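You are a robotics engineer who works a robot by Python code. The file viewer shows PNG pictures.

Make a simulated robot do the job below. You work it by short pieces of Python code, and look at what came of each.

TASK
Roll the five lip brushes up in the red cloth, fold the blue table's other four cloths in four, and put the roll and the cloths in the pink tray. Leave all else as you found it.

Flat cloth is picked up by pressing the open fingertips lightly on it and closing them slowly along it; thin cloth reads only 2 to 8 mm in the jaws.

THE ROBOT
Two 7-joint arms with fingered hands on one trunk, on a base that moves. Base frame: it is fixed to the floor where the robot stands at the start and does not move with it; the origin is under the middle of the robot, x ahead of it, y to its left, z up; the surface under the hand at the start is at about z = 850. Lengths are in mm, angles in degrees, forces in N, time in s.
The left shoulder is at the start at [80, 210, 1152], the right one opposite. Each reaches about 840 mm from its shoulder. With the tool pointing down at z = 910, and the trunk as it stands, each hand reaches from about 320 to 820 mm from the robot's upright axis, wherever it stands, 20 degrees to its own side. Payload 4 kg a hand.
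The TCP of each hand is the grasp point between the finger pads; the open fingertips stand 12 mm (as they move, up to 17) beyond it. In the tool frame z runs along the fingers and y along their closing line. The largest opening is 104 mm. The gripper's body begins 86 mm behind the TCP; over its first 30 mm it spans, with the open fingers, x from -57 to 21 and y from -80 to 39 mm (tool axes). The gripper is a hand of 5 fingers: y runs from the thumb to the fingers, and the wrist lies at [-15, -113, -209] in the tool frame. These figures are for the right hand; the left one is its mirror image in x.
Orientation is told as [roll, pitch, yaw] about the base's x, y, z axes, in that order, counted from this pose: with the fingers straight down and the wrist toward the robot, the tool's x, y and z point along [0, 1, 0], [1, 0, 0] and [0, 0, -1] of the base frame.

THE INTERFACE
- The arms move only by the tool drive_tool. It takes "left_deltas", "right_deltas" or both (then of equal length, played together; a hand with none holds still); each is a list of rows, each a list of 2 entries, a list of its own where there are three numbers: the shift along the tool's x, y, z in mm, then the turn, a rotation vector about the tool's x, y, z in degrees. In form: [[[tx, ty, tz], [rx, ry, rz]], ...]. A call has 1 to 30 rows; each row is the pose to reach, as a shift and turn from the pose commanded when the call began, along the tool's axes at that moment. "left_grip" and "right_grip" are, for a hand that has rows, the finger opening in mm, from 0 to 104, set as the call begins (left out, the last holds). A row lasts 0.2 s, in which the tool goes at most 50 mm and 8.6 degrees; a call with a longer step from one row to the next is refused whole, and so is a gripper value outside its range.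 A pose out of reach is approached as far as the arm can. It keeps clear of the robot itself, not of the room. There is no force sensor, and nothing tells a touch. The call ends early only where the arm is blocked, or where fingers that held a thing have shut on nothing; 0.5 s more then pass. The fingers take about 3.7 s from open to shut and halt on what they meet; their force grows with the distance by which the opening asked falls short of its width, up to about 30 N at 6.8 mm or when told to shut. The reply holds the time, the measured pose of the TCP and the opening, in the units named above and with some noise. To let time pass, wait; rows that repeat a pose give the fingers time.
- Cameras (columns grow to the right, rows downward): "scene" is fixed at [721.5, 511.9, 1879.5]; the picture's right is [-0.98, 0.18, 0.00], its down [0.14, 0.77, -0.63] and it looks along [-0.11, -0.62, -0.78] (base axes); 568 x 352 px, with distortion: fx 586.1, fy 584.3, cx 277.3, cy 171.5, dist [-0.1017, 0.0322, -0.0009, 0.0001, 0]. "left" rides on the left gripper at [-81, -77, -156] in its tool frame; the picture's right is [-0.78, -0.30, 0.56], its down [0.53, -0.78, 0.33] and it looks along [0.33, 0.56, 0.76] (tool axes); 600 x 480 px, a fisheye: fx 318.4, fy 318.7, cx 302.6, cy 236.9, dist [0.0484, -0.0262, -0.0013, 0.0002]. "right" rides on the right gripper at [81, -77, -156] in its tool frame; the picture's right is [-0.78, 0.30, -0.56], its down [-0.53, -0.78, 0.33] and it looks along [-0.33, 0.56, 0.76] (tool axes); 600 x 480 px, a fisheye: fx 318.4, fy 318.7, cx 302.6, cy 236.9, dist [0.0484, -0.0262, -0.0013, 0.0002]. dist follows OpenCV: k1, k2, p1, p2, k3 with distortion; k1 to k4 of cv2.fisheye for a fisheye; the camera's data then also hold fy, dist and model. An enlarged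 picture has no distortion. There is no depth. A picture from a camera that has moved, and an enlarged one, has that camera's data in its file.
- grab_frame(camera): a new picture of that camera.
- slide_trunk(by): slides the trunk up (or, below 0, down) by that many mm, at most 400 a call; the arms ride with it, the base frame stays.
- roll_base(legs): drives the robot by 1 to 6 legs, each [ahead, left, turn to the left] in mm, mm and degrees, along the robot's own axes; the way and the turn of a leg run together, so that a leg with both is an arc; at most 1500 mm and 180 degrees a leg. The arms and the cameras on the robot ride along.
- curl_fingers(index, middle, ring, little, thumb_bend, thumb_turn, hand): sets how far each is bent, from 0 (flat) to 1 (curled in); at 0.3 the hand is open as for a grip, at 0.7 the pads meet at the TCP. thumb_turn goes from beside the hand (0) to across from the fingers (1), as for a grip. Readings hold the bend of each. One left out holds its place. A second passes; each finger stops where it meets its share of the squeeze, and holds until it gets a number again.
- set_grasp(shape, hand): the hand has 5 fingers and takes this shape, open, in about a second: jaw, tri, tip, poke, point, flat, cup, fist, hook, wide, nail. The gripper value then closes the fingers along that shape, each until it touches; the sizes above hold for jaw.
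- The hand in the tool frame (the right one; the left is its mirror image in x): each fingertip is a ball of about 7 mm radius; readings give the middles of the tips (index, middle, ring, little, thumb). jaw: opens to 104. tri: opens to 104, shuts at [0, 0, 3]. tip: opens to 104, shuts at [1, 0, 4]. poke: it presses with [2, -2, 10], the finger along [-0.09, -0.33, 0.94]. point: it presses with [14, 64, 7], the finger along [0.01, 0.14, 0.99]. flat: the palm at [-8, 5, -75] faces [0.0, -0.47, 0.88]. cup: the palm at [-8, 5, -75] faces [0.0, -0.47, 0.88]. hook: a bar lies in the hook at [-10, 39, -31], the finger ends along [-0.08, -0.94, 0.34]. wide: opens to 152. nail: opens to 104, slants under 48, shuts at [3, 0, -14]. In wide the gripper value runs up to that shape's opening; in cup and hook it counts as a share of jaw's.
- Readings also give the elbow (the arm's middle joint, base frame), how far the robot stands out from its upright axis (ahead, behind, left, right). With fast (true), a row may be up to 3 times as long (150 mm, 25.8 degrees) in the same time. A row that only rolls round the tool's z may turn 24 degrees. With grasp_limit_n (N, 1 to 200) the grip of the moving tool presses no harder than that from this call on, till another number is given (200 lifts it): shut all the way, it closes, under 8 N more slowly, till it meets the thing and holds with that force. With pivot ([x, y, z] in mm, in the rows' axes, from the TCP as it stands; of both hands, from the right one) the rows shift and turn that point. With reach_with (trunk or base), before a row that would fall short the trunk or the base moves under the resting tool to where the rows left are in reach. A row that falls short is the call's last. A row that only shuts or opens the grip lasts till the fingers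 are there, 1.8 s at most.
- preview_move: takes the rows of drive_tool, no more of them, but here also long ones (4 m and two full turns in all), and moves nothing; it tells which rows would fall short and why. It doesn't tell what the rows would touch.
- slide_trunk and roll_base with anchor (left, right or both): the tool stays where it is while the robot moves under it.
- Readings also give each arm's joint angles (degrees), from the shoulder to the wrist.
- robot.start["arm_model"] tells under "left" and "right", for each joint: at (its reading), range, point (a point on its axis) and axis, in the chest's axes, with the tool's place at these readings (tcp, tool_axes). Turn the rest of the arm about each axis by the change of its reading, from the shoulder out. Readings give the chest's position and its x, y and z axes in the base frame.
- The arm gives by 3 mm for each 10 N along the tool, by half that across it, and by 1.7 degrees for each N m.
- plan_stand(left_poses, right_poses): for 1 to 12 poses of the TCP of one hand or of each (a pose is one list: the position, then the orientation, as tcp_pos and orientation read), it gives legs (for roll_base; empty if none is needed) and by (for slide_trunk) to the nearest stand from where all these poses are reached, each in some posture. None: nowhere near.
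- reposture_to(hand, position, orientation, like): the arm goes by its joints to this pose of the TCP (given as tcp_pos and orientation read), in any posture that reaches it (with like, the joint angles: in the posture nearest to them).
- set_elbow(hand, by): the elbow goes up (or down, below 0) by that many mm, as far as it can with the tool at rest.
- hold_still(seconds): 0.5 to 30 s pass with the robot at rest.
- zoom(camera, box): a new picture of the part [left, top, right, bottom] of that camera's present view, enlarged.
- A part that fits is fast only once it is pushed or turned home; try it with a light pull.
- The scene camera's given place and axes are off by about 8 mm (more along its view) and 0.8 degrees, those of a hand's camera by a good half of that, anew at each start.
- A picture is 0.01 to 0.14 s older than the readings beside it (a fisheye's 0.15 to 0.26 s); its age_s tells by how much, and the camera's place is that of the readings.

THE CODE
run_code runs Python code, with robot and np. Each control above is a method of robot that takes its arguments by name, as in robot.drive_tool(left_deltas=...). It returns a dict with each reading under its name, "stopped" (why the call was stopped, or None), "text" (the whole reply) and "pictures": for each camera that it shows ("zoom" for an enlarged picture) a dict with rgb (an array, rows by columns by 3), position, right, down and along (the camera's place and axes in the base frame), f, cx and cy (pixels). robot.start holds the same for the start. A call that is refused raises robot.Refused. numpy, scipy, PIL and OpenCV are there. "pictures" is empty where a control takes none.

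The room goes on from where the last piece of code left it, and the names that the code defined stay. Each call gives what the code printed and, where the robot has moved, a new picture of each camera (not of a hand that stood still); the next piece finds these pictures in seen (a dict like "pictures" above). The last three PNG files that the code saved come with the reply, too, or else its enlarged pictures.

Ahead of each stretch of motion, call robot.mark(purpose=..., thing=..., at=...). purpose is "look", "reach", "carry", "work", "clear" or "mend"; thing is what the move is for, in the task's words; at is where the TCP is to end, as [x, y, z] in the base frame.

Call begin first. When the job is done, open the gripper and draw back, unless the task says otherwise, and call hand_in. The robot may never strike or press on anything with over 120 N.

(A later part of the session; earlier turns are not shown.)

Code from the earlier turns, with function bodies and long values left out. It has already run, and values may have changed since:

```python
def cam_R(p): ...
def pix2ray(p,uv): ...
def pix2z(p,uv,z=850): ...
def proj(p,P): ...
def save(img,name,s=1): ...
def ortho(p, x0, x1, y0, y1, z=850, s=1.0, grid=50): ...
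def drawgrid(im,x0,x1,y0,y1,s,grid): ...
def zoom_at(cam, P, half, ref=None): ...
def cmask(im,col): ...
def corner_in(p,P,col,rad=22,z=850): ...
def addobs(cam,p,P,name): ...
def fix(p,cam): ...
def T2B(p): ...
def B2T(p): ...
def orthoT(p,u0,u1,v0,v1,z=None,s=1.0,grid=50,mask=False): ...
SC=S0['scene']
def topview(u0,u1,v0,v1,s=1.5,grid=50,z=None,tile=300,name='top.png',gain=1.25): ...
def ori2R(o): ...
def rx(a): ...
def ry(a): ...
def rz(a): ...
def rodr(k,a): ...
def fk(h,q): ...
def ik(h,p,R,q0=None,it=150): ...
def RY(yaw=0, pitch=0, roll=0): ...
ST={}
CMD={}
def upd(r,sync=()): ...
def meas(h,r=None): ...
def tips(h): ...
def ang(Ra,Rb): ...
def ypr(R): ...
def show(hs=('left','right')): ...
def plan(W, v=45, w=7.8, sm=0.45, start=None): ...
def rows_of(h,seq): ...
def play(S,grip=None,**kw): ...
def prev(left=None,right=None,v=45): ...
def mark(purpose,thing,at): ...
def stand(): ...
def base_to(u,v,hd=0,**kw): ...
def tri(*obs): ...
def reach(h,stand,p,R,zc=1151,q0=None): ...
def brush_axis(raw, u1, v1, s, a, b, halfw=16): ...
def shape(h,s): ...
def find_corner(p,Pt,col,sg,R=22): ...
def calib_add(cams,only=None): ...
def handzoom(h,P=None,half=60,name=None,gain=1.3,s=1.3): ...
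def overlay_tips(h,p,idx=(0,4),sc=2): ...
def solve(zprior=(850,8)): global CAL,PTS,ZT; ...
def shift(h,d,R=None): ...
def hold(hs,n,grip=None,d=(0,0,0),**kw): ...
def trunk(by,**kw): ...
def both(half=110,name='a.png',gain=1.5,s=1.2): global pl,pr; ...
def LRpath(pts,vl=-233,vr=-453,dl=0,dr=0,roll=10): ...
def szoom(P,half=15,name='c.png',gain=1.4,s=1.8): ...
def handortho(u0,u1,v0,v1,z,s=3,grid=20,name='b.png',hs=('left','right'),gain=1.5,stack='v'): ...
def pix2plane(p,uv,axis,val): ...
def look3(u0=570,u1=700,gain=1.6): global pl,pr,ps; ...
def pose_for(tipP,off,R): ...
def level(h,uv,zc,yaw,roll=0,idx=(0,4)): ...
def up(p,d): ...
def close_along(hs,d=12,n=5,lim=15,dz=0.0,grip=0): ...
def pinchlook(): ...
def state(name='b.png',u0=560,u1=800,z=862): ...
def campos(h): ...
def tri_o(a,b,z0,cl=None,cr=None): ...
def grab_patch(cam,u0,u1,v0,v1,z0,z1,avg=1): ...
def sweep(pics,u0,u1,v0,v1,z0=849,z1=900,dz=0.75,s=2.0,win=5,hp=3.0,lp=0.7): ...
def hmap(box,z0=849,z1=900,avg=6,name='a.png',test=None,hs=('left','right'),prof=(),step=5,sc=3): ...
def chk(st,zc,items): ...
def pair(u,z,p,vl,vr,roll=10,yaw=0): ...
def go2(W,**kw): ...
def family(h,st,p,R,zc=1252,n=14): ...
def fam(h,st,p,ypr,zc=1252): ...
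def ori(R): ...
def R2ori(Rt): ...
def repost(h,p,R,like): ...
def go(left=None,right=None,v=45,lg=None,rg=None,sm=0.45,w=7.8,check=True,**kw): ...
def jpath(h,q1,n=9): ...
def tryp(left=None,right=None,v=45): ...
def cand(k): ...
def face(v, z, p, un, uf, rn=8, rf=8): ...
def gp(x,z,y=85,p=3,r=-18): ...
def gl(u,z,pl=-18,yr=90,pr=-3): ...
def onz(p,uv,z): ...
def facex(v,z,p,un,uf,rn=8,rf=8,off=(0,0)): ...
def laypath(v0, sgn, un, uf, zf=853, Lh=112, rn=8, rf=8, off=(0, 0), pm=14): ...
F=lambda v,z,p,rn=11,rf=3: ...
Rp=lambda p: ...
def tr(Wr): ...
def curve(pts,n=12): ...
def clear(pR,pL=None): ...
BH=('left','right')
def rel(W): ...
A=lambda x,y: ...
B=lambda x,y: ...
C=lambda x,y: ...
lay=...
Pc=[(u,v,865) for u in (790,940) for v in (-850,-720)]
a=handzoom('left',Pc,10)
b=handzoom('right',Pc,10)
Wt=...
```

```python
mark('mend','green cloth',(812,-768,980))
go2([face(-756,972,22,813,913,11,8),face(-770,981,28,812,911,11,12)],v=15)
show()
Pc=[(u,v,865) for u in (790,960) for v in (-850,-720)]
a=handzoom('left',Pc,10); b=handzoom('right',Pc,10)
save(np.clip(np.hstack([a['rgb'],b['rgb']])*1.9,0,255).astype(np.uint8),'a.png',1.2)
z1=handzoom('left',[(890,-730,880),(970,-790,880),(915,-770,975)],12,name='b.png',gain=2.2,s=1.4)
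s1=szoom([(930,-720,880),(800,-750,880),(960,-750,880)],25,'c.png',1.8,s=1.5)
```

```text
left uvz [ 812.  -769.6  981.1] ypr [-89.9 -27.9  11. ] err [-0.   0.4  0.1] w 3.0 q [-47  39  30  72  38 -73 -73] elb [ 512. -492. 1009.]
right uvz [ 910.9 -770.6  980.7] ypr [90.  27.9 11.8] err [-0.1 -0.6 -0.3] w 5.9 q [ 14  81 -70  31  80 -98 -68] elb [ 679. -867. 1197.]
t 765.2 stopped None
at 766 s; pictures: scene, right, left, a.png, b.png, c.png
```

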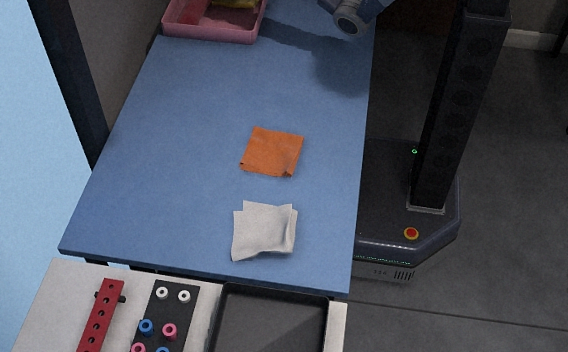

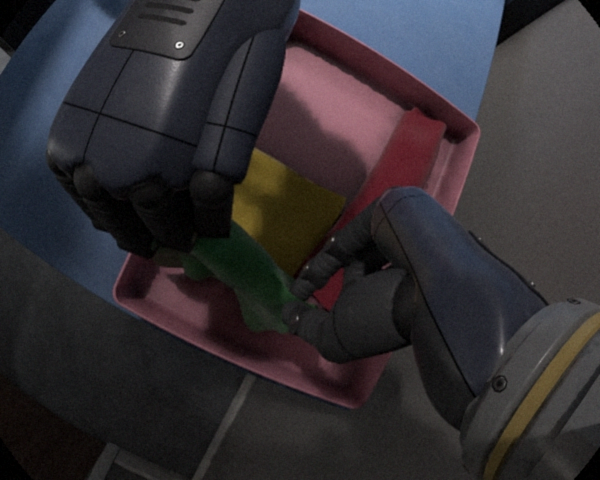

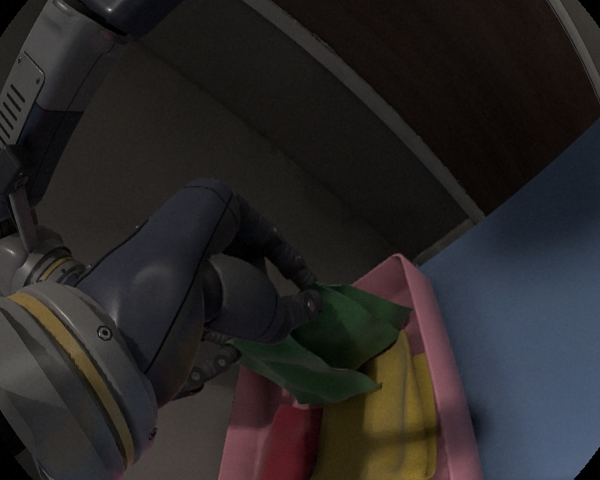

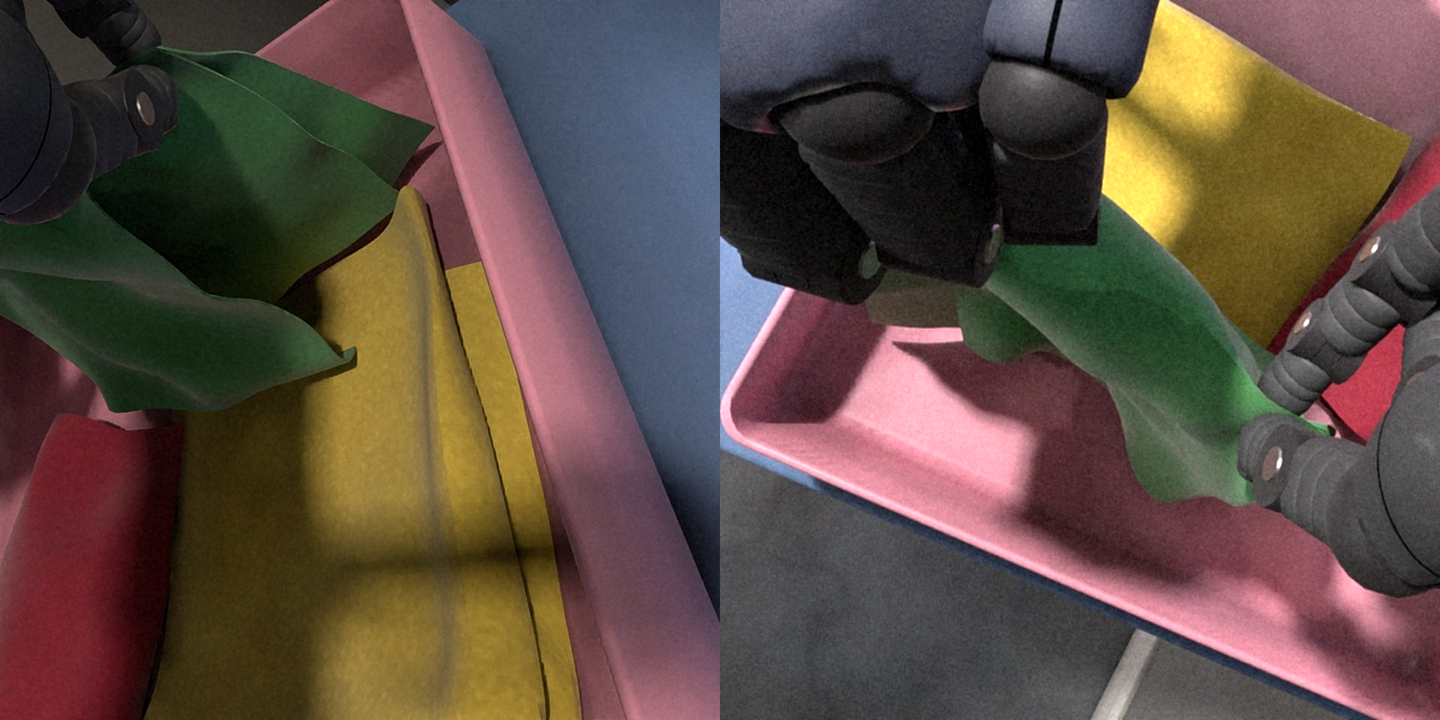

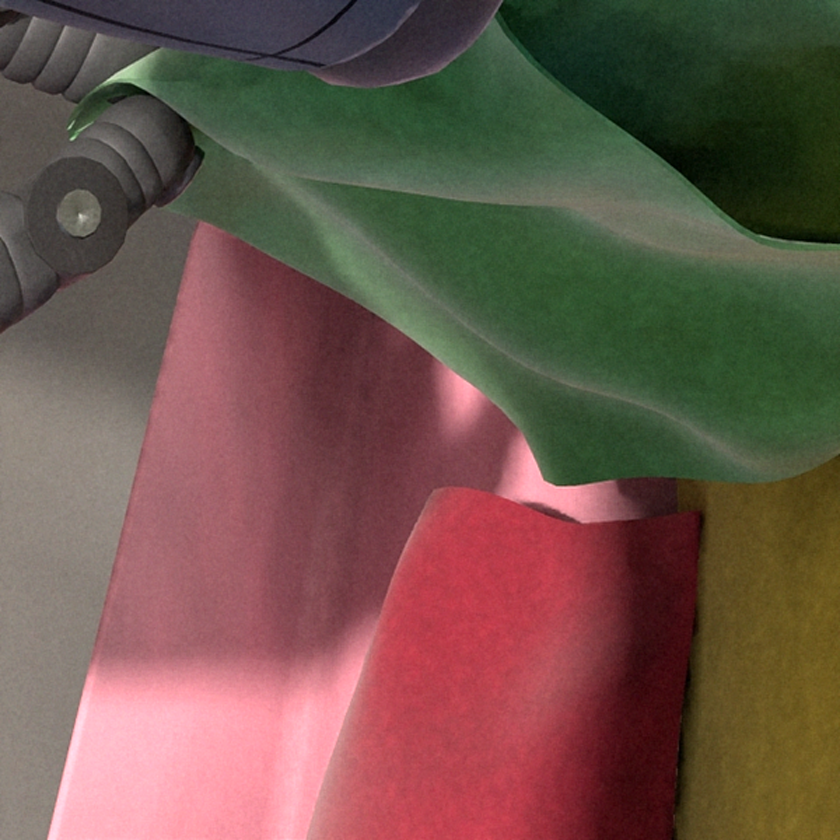

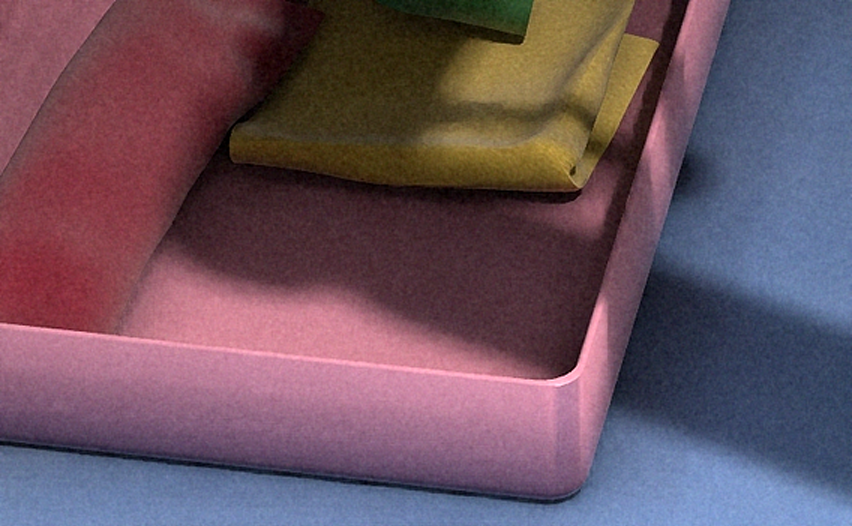

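```python
print([onz(z1,(553/1.4,484/1.4),z) for z in (875,885,895)], onz(a,(355/1.2,360/1.2),864))
for rf in (12,10,8):
    Wt=[face(v,z,p,813,912,11,rf) for v,z,p in [(-774,992,28),(-800,992,26),(-803,978,26),(-790,972,27),(-772,967,28),(-748,953,28)]]
    print(rf,tryp([w[0] for w in Wt],[w[1] for w in Wt],v=20))
```

```text
[array([ 940.4, -767.9,  875. ]), array([ 928.1, -760.7,  885. ]), array([ 915.7, -753.5,  895. ])] [ 845.6 -756.5  864. ]
12 (7, 'every row is in reach')
10 (7, 'every row is in reach')
8 (7, 'every row is in reach')
at 766 s; pictures: scene
```

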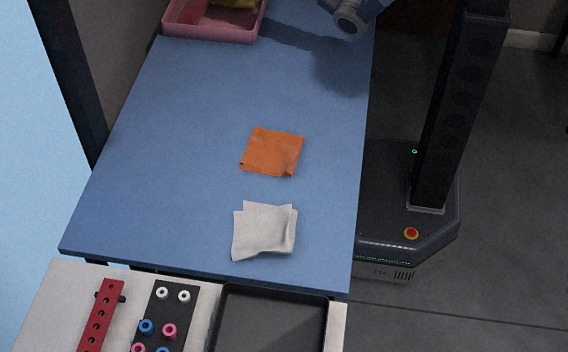

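```python
mark('carry','green cloth',(814,-684,888))
Wt=[face(v,z,p,813,912,11,12) for v,z,p in [(-776,992,28),(-802,992,27),(-806,977,27),(-792,970,27),(-772,965,28),(-748,952,28)]]
go2(Wt,v=[15,18,12,12,14,16])
show()
Pc=[(u,v,865) for u in (790,960) for v in (-850,-720)]
a=handzoom('left',Pc,10); b=handzoom('right',Pc,10)
save(np.clip(np.hstack([a['rgb'],b['rgb']])*1.9,0,255).astype(np.uint8),'a.png',1.2)
z1=handzoom('left',[(830,-730,870),(970,-790,880),(915,-750,950)],12,name='b.png',gain=2.2,s=1.4)
s1=szoom([(930,-720,880),(800,-750,880),(960,-750,880)],25,'c.png',1.8,s=1.5)
```

```text
left uvz [ 812.9 -747.6  952.6] ypr [-89.9 -27.8  11. ] err [-0.1  0.4  0.6] w 3.0 q [-46  36  32  72  41 -74 -78] elb [ 505. -479.  998.]
right uvz [ 912.1 -749.   952.7] ypr [90.2 27.8 12.1] err [ 0.1 -1.   0.7] w 5.9 q [ 11  79 -72  28  80 -95 -68] elb [ 682. -850. 1187.]
t 768.9 stopped None
at 769 s; pictures: scene, right, left, a.png, b.png, c.png
```

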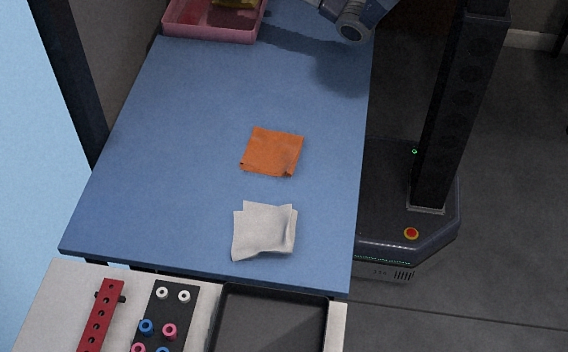

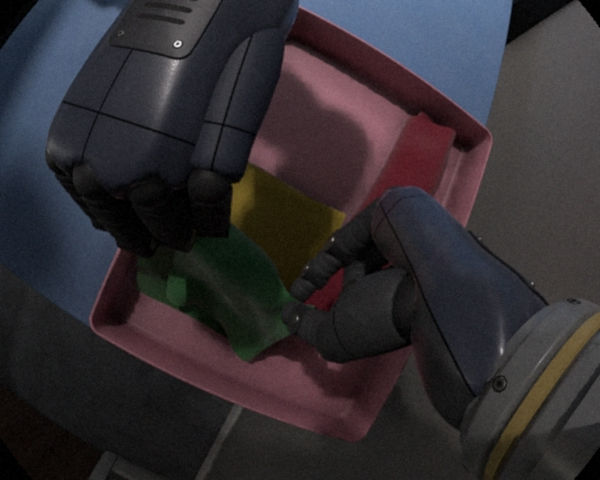

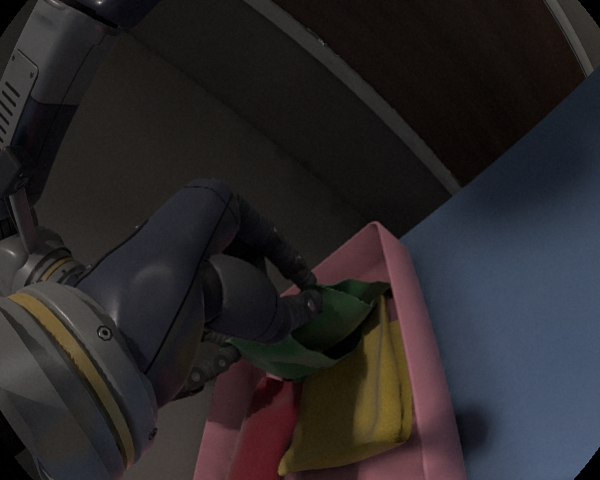

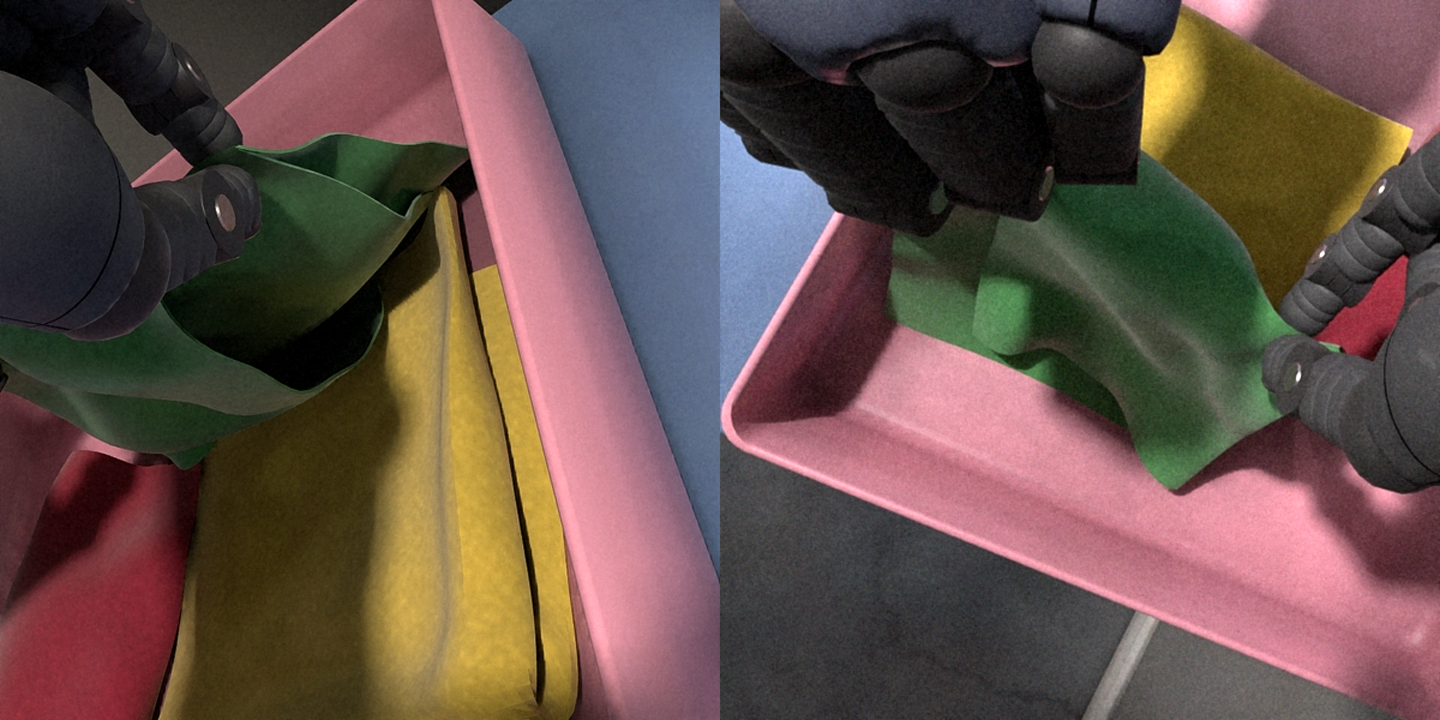

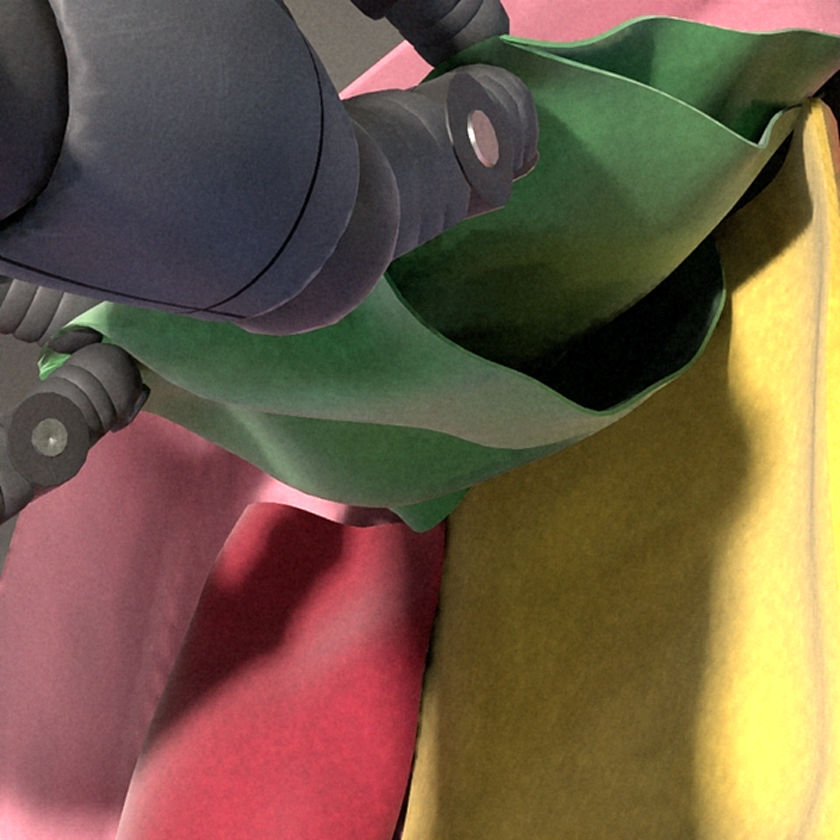

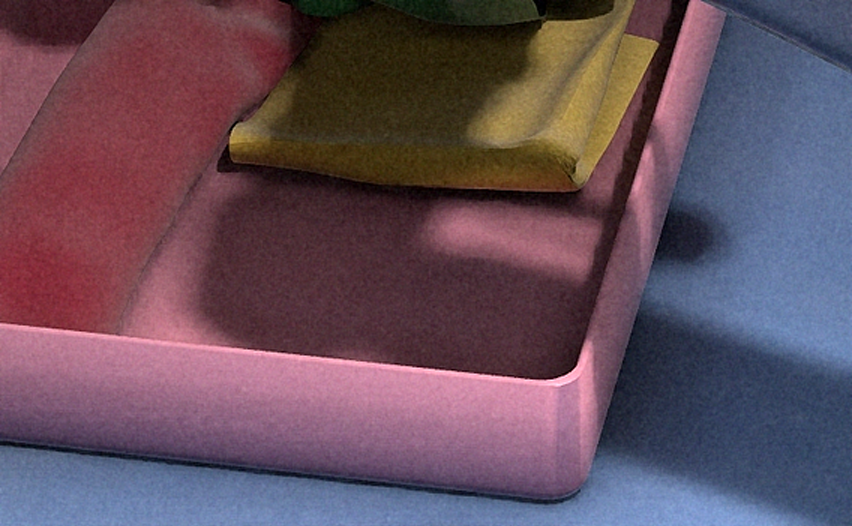

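```python
Wt=[face(v,z,p,813,913,11,12) for v,z,p in [(-726,945,29),(-702,928,30),(-684,906,31),(-673,889,32)]]
print(tryp([w[0] for w in Wt],[w[1] for w in Wt],v=20))
go2(Wt,v=[16,16,14,10])
show()
Pc=[(u,v,870) for u in (790,950) for v in (-820,-650)]
a=handzoom('left',Pc,10); b=handzoom('right',Pc,10)
save(np.clip(np.hstack([a['rgb'],b['rgb']])*1.9,0,255).astype(np.uint8),'a.png',1.2)
handortho(760,1000,-860,-620,870,s=2.8,grid=20,name='b.png',gain=1.8,hs=('right',))
s1=szoom([(930,-720,880),(800,-750,880),(960,-650,880),(800,-650,860)],25,'c.png',1.8,s=1.5)
```

```text
(6, 'every row is in reach')
left uvz [ 813.3 -672.3  889.4] ypr [-89.9 -31.7  11.2] err [0.3 0.7 0.4] w 3.0 q [-39  27  36  70  53 -76 -92] elb [ 486. -440.  977.]
right uvz [ 913.6 -673.7  889.2] ypr [89.9 32.1 11.8] err [ 0.6 -0.7  0.2] w 5.9 q [ -7  76 -71   9  77 -86 -69] elb [ 687. -760. 1173.]
t 771.9 stopped None
at 772 s; pictures: scene, right, left, a.png, b.png, c.png
```

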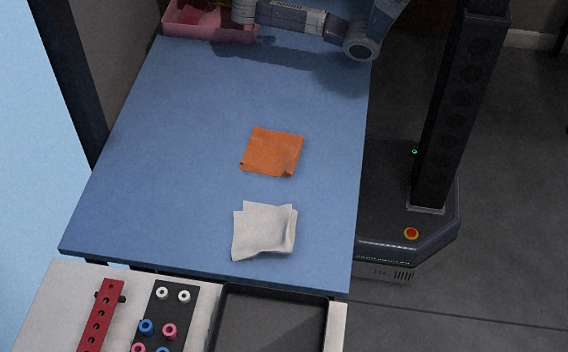

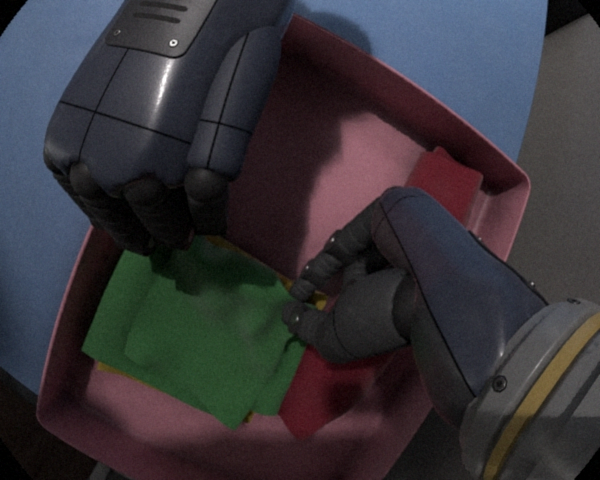

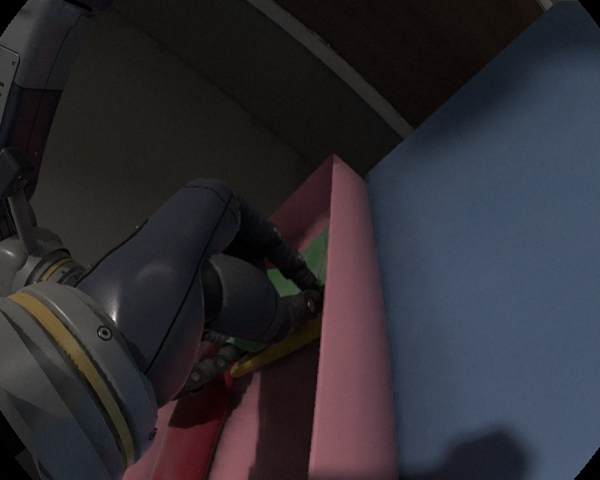

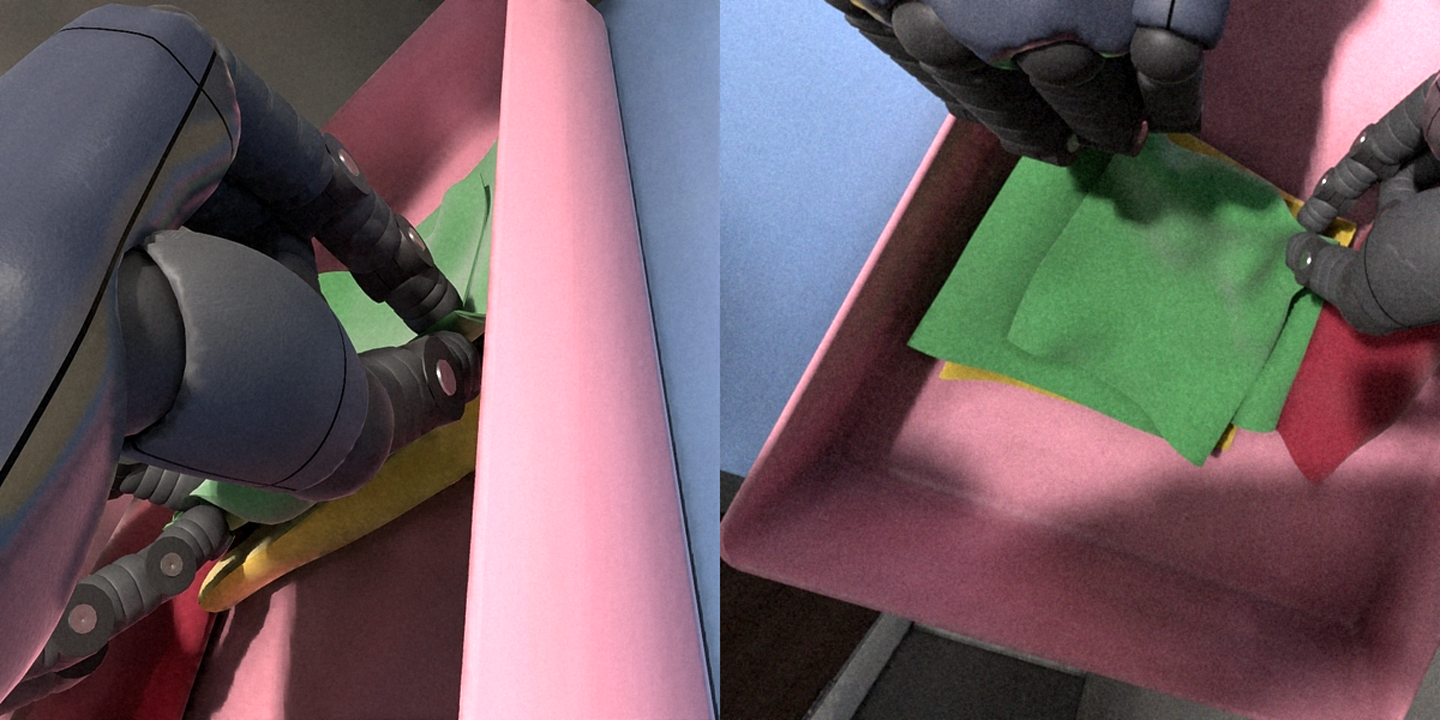

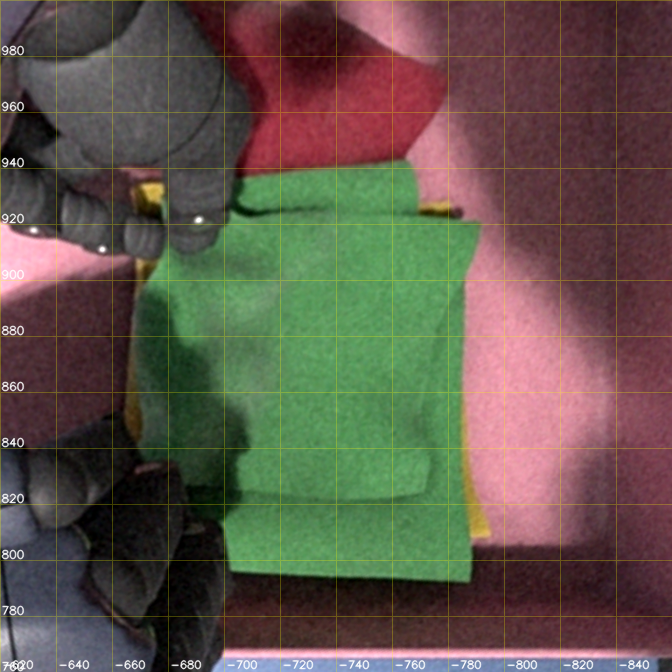

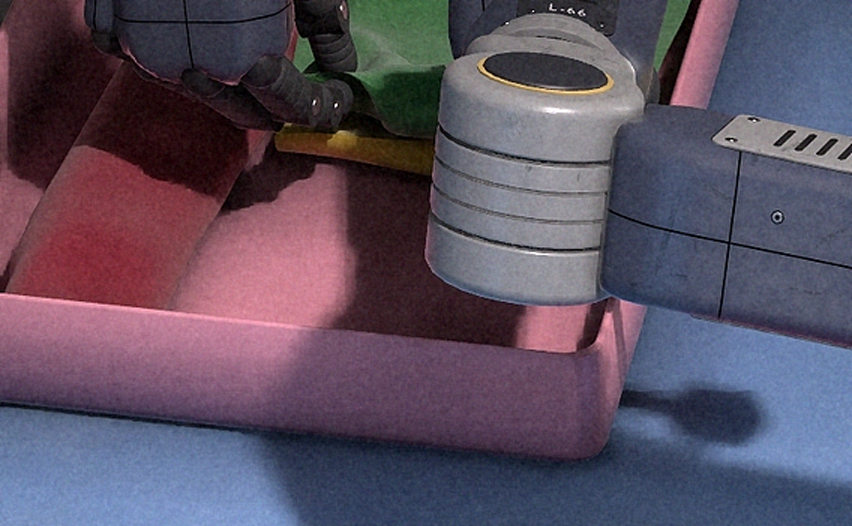

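```python
Wt=[face(-663,889,32,813,913,11,9),face(-654,891,31,813,913,11,7)]
Wt2=[face(-646,910,25,813,913,11,6),face(-640,950,12,812,912,11,5)]
print(tryp([w[0] for w in Wt+Wt2],[w[1] for w in Wt+Wt2],v=20))
mark('clear','green cloth',(812,-640,950))
go2(Wt,v=6,lg=30,rg=30,grasp_limit_n=200)
go2(Wt2,v=[18,35])
show()
handortho(760,1000,-860,-600,872,s=2.8,grid=20,name='b.png',gain=1.8)
s1=szoom([(930,-720,880),(800,-750,880),(960,-650,880),(800,-650,860)],25,'c.png',1.8,s=1.5)
```

```text
(5, 'every row is in reach')
left uvz [ 811.5 -639.9  949.9] ypr [-90.  -12.1  10.9] err [-0.5  0.1 -0.1] w 29.1 q [-37  34  28  83  30 -92 -75] elb [ 517. -458.  994.]
right uvz [ 912.5 -640.8  949.8] ypr [89.9 12.   5.1] err [ 0.5 -0.8 -0.2] w 31.0 q [ 10  74 -65  38  85 -85 -64] elb [ 675. -845. 1159.]
t 775.3 stopped None
at 775 s; pictures: scene, right, left, b.png, c.png
```

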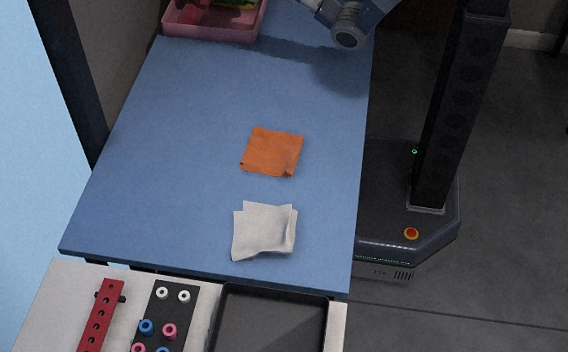

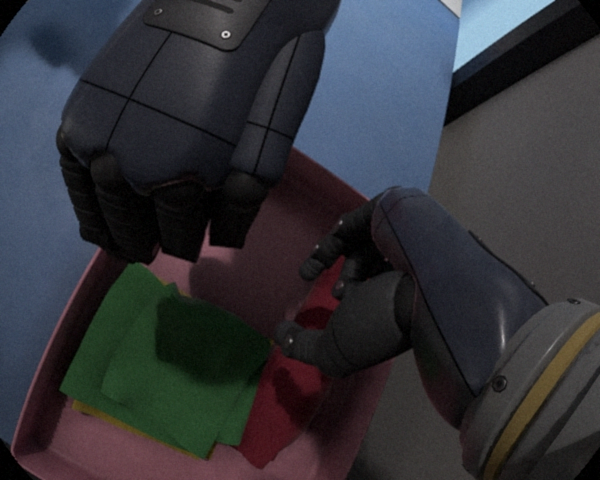

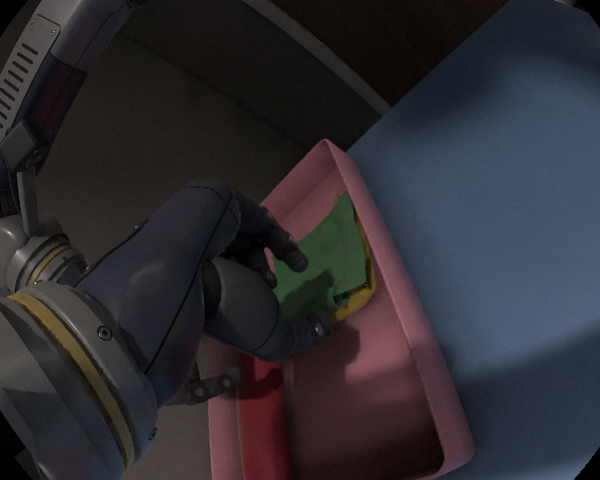

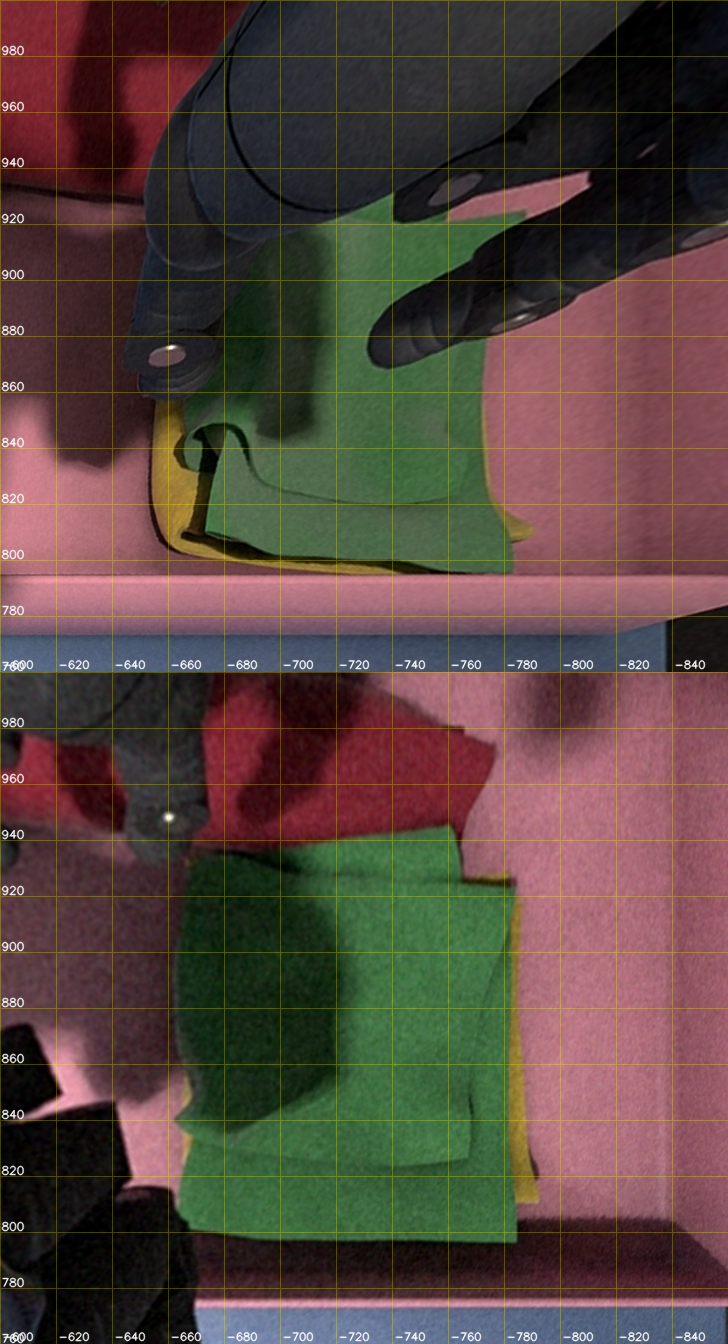

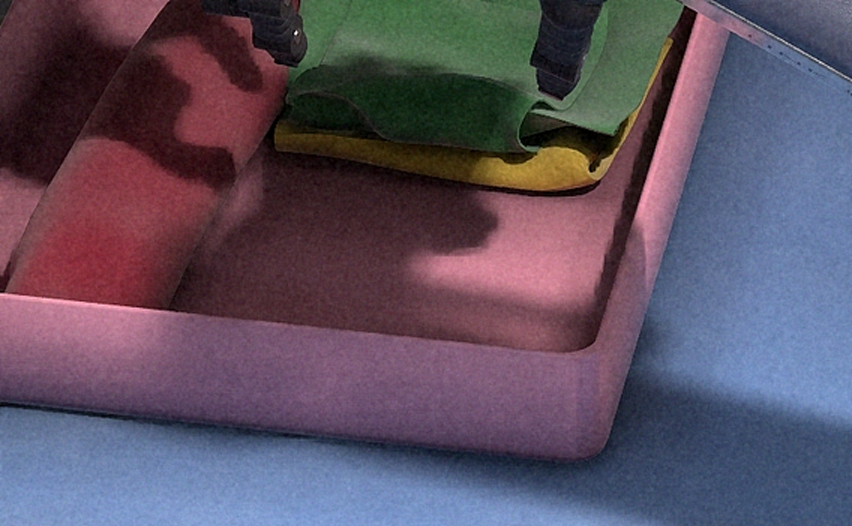

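```python
su,sv,_=stand()
def vface(stand_uv,lay,un,uf,rn,rf):
    off=np.array([stand_uv[0]-su,stand_uv[1]-sv,0])
    W=[face(v,z,p,un,uf,rn,rf) for v,z,p in lay]
    return [(np.array(w[0][0])-off,w[0][1]) for w in W],[(np.array(w[1][0])-off,w[1][1]) for w in W]
lay=[(-545,1040,0),(-540,1000,-15),(-535,975,-22),(-552,962,-25),(-580,948,-27),(-610,925,-28),(-635,898,-28),(-648,878,-28)]
for st in [(320,-470),(320,-440),(320,-410),(320,-380),(300,-420)]:
    for rn,rf in [(11,6),(14,6)]:
        print(st,rn,rf,tryp(*vface(st,lay,818,912,rn,rf),v=20))
print(robot.start['arm_model']['left'])
print(B2T(SC['position']))
```

```text
(320, -470) 11 6 (17, 'right hand would fall short: row 15, 16, 17 (row 15: joint 4 at its end (1 is at the shoulder); short by 20.0 mm and 0.0 degrees; the last pose is in reach with the trunk')
(320, -470) 14 6 (17, 'right hand would fall short: row 15, 16, 17 (row 15: joint 4 at its end (1 is at the shoulder); short by 20.0 mm and 0.0 degrees; the last pose is in reach with the trunk')
(320, -440) 11 6 (17, 'right hand would fall short: row 14, 15, 16, 17 (row 14: joint 4 at its end (1 is at the shoulder); short by 17.0 mm and 0.0 degrees; the last pose is in reach with the t')
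(320, -440) 14 6 (17, 'right hand would fall short: row 14, 15, 16, 17 (row 14: joint 4 at its end (1 is at the shoulder); short by 17.0 mm and 0.0 degrees; the last pose is in reach with the t')
(320, -410) 11 6 (18, 'left hand would fall short: row 18 (row 18: joint 4 at its end (1 is at the shoulder); short by 11.0 mm and 0.0 degrees; no clear posture reaches the last pose from here;')
(320, -410) 14 6 (18, 'right hand would fall short: row 14, 15, 16, 17, 18 (row 14: joint 4 at its end (1 is at the shoulder); short by 17.0 mm and 1.0 degrees; the last pose is in reach with t')
(320, -380) 11 6 (19, 'left hand would fall short: row 17, 18, 19 (row 17: joint 4 at its end (1 is at the shoulder); short by 17.0 mm and 0.0 degrees; no clear posture reaches the last pose fr')
(320, -380) 14 6 (19, 'left hand would fall short: row 17, 18, 19 (row 17: joint 4 at its end (1 is at the shoulder); short by 7.0 mm and 0.0 degrees; no clear posture reaches the last pose fro')
(300, -420) 11 6 (18, 'left hand would fall short: row 17, 18 (row 17: joint 4 at its end (1 is at the shoulder); short by 10.0 mm and 0.0 degrees; no clear posture reaches the last pose from h')
(300, -420) 14 6 (18, 'left hand would fall short: row 18 (row 18: joint 4 at its end (1 is at the shoulder); short by 9.0 mm and 0.0 degrees; no clear posture reaches the last pose from here; ')
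{'at': [-82.49, 59.19, 45.86, 102.05, -62.27, -96.87, 4.45], 'range': [[-107.0, 107.0], [-66.0, 124.0], [-147.0, 147.0], [2.0, 147.0], [-164.0, 164.0], [-115.0, 115.0], [-172.0, 172.0]], 'point': [[78.1, 212.5, 69.8], [78.2, 212.3, -0.2], [88.3, 135.6, -46.1], [96.9, -38.3, -165.3], [160.4, -27.7, -91.3], [306.6, -43.0, 50.1], [348.9, -43.2, -5.7]], 'axis': [[-0.0016, 0.002, 1.0], [-0.9914, -0.1306, -0.0013], [-0.113, 0.8526, 0.5103], [-0.6434, -0.4541, 0.6163], [-0.7169, 0.075, -0.6931], [-0.0616, -0.9971, -0.0441], [-0.6038, 0.0021, 0.7971]], 'slides': [False, False, False, False, False, False, False], 'tcp': [420.6, -58.6, -158.8], 'tool_axes': [[-0.0002, 1.0, -0.0027], [1.0, 0.0002, 0.0025], [0.0025, -0.0027, -1.0]], 'ax': array([[-0.00159999,  0.00199999,  0.99999672],
       [-0.9914337 , -0.13060444, -0.00130004],
       [-0.11299425,  0.85255658,  0.51027401],
       [-0.64340127, -0.45410089,  0.61630121],
       [-0.71691498,  0.07500157, -0.69311448],
       [-0.06160161, -0.99712604, -0.04410115],
       [-0.60381592,  0.00210006,  0.79712102]]), 'pt': array([[ 7.810e+01,  2.125e+02,  6.980e+01],
       [ 7.820e+01,  2.123e+02, -2.000e-01],
       [ 8.830e+01,  1.356e+02, -4.610e+01],
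       [ 9.690e+01, -3.830e+01, -1.653e+02],
       [ 1.604e+02, -2.770e+01, -9.130e+01],
       [ 3.066e+02, -4.300e+01,  5.010e+01],
       [ 3.489e+02, -4.320e+01, -5.700e+00]]), 'rg': array([[-107.,  107.],
       [ -66.,  124.],
       [-147.,  147.],
       [   2.,  147.],
       [-164.,  164.],
       [-115.,  115.],
       [-172.,  172.]]), 'R': array([[-1.96623676e-04,  9.99996855e-01,  2.50025302e-03],
       [ 9.99996335e-01,  2.03373608e-04, -2.69973167e-03],
       [-2.70023166e-03,  2.49971303e-03, -9.99993230e-01]])}
[ 502.90811453  727.79618599 1879.5       ]
at 775 s; pictures: scene
```

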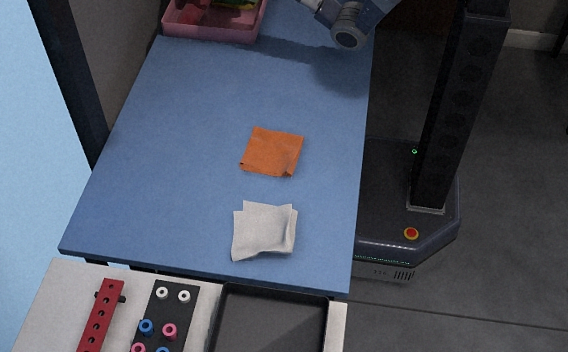

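```python
for st in [(350,-520),(350,-490),(350,-460),(365,-500),(365,-470),(335,-500),(335,-530)]:
    for rn,rf in [(12,6)]:
        print(st,rn,rf,tryp(*vface(st,lay,818,912,rn,rf),v=20))
save(seen['scene']['rgb'],'a.png',2)
```

```text
(350, -520) 12 6 (18, 'every row is in reach')
(350, -490) 12 6 (17, 'every row is in reach')
(350, -460) 12 6 (17, 'every row is in reach')
(365, -500) 12 6 (18, 'every row is in reach')
(365, -470) 12 6 (17, 'every row is in reach')
(335, -500) 12 6 (17, 'every row is in reach')
(335, -530) 12 6 (18, 'every row is in reach')
at 775 s; pictures: scene, a.png
```

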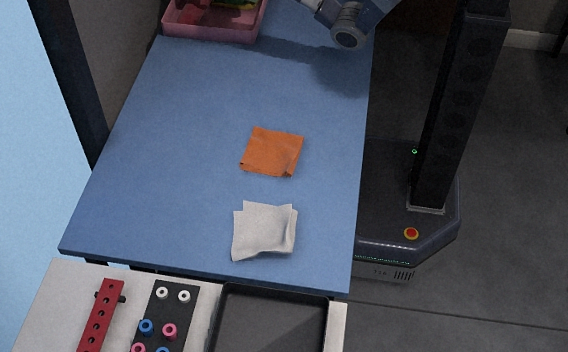

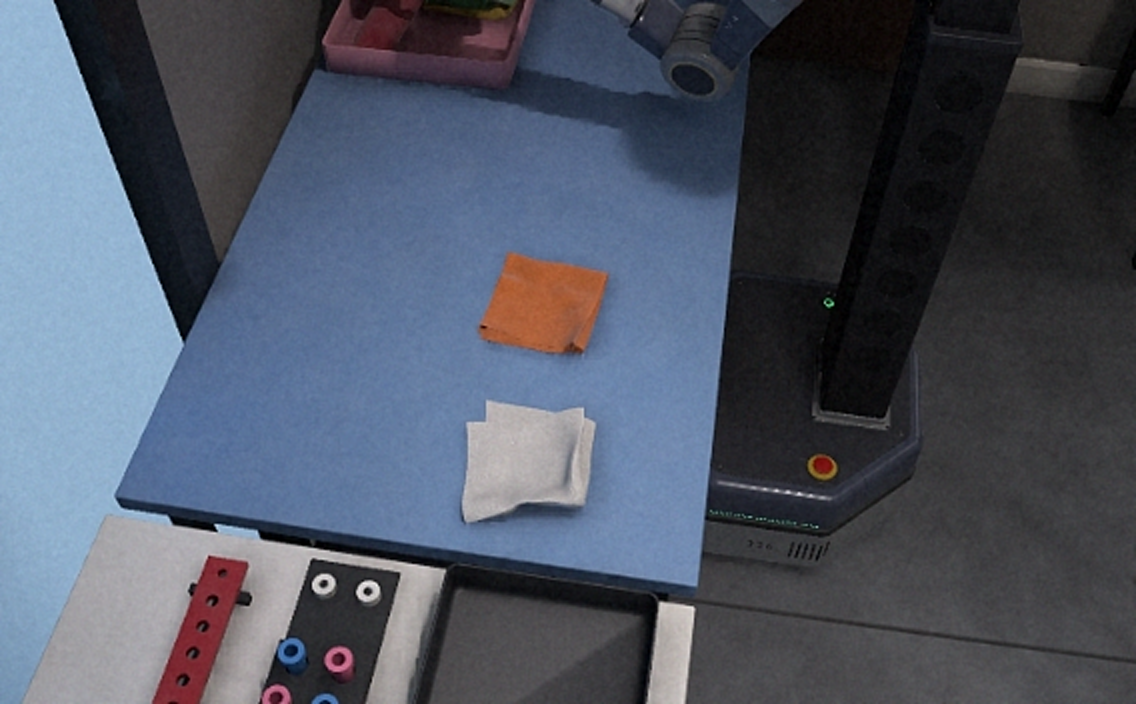

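```python
mark('reach','orange cloth',(612,-195,865))
base_to(135,-135)
for h in BH: CMD[h]=meas(h)
show()
handortho(570,760,-250,-50,856,s=3.2,grid=20,name='b.png',gain=1.3,stack='h')
topview(570,760,-250,-50,s=4,grid=20,z=856,name='top.png',gain=1.3);
```

```text
stand (np.float64(132.2), np.float64(-138.9), 0.2) None
left uvz [ 624.5 -212.4  950. ] ypr [-89.6 -12.1  11. ] err [0. 0. 0.] w 29.1 q [-38  34  28  83  30 -92 -75] elb [329. -32. 994.]
right uvz [ 725.2 -212.6  950.3] ypr [90.3 12.   5.1] err [0. 0. 0.] w 31.0 q [ 10  74 -65  39  85 -85 -64] elb [ 490. -420. 1159.]
t 778.6 stopped None
at 779 s; pictures: scene, right, left, b.png, top.png
```

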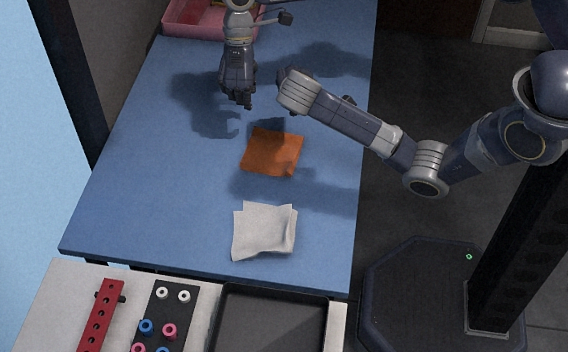

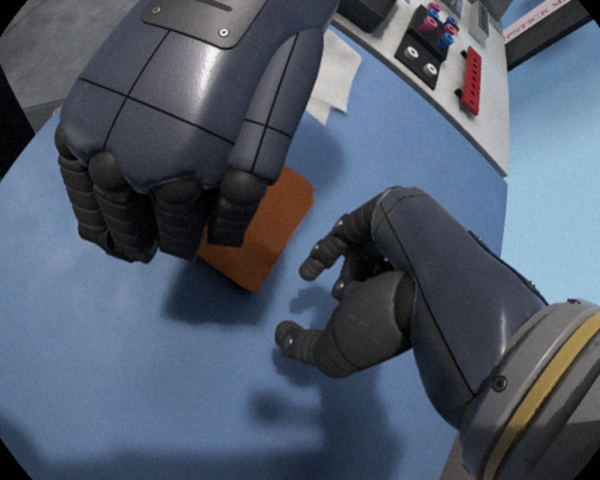

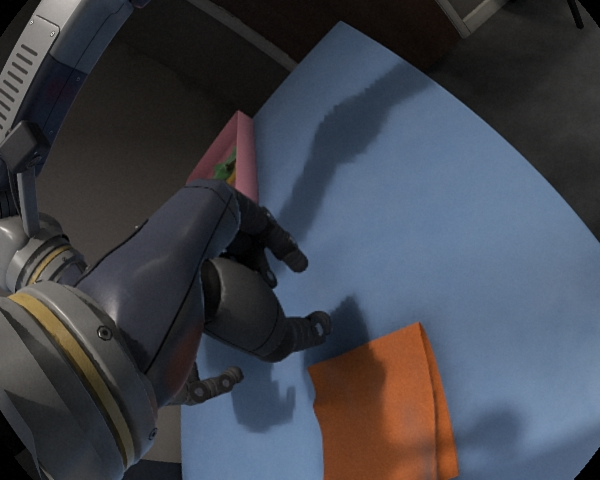

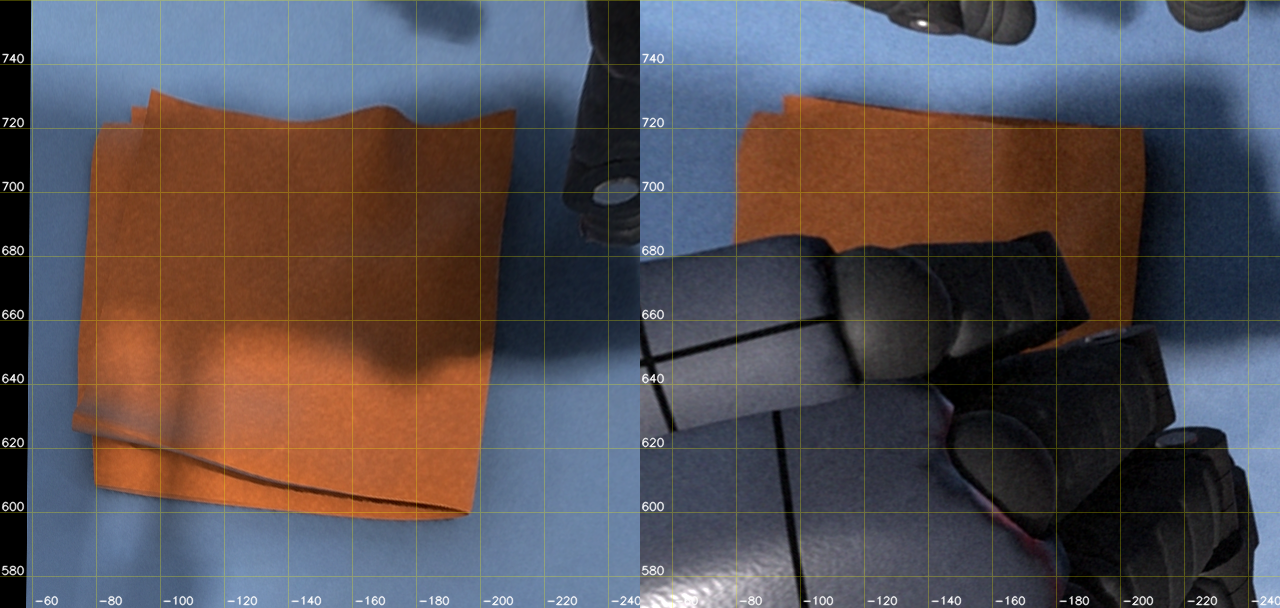

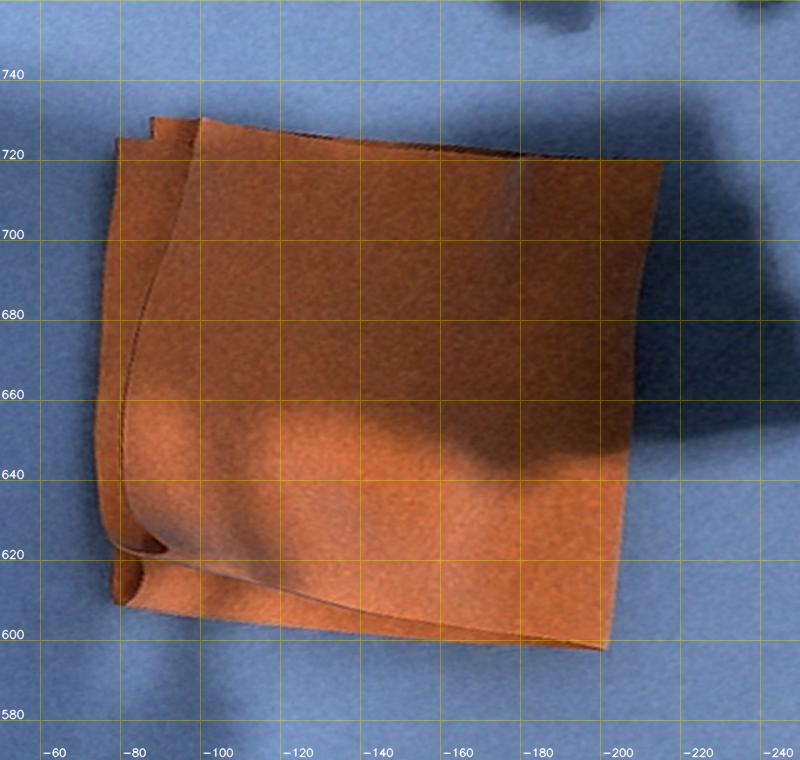

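```python
aL=(np.array([616,-185,859.6]),RY(-94,2.4,8)); aR=(np.array([705,-192,859.8]),RY(86,-2.6,8))
for h,(p,R) in (('left',aL),('right',aR)):
    t=np.array(ST[h+'_fingertips'])[[0,4]].astype(float); t[:,1]+=np.sign(t[:,1])*(34-ST[h+'_gripper_width'])/2
    print(h,(p+t@R.T).round(1))
WL=[up(aL,30),up(aL,8),aL]; WR=[up(aR,30),up(aR,8),aR]
print(clear(aR,aL),tryp(WL,WR))
go(WL,WR,v=[35,14,4],lg=34,rg=34,grasp_limit_n=5)
show(); print(tips('left')[[0,4]].round(1),tips('right')[[0,4]].round(1))
both(70,gain=1.5)
szoom([(590,-60,855),(740,-60,855),(590,-230,855),(740,-230,855)],10,'c.png',1.4,s=1.6);
```

```text
left [[ 614.9 -208.9  854.8]
 [ 618.  -159.6  857.5]]
right [[ 705.9 -168.1  856.8]
 [ 702.9 -215.4  856. ]]
{'cam': (102, 'knuck'), 'wrist': (208, 'knuck'), 'w2': (165, 'knuck'), 'body': (116, 'knuck'), 'knuck': (116, 'body')} (4, 'every row is in reach')
left uvz [ 615.6 -186.1  863.3] ypr [-94.1   1.9   8.1] err [-0.4 -1.1  3.7] w 32.7 q [-35  32  22  74  22 -90 -80] elb [326. -20. 988.]
right uvz [ 704.9 -192.4  863. ] ypr [86.  -2.7  7.9] err [-0.1 -0.4  3.2] w 35.1 q [ 12  60 -58  36  89 -76 -74] elb [ 457. -422. 1093.]
t 780.4 stopped None
[[ 614.8 -209.2  859.1]
 [ 618.  -160.7  861.1]] [[ 706.3 -168.6  860.3]
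 [ 702.4 -217.8  859.1]]
at 780 s; pictures: scene, right, left, a.png, c.png
```

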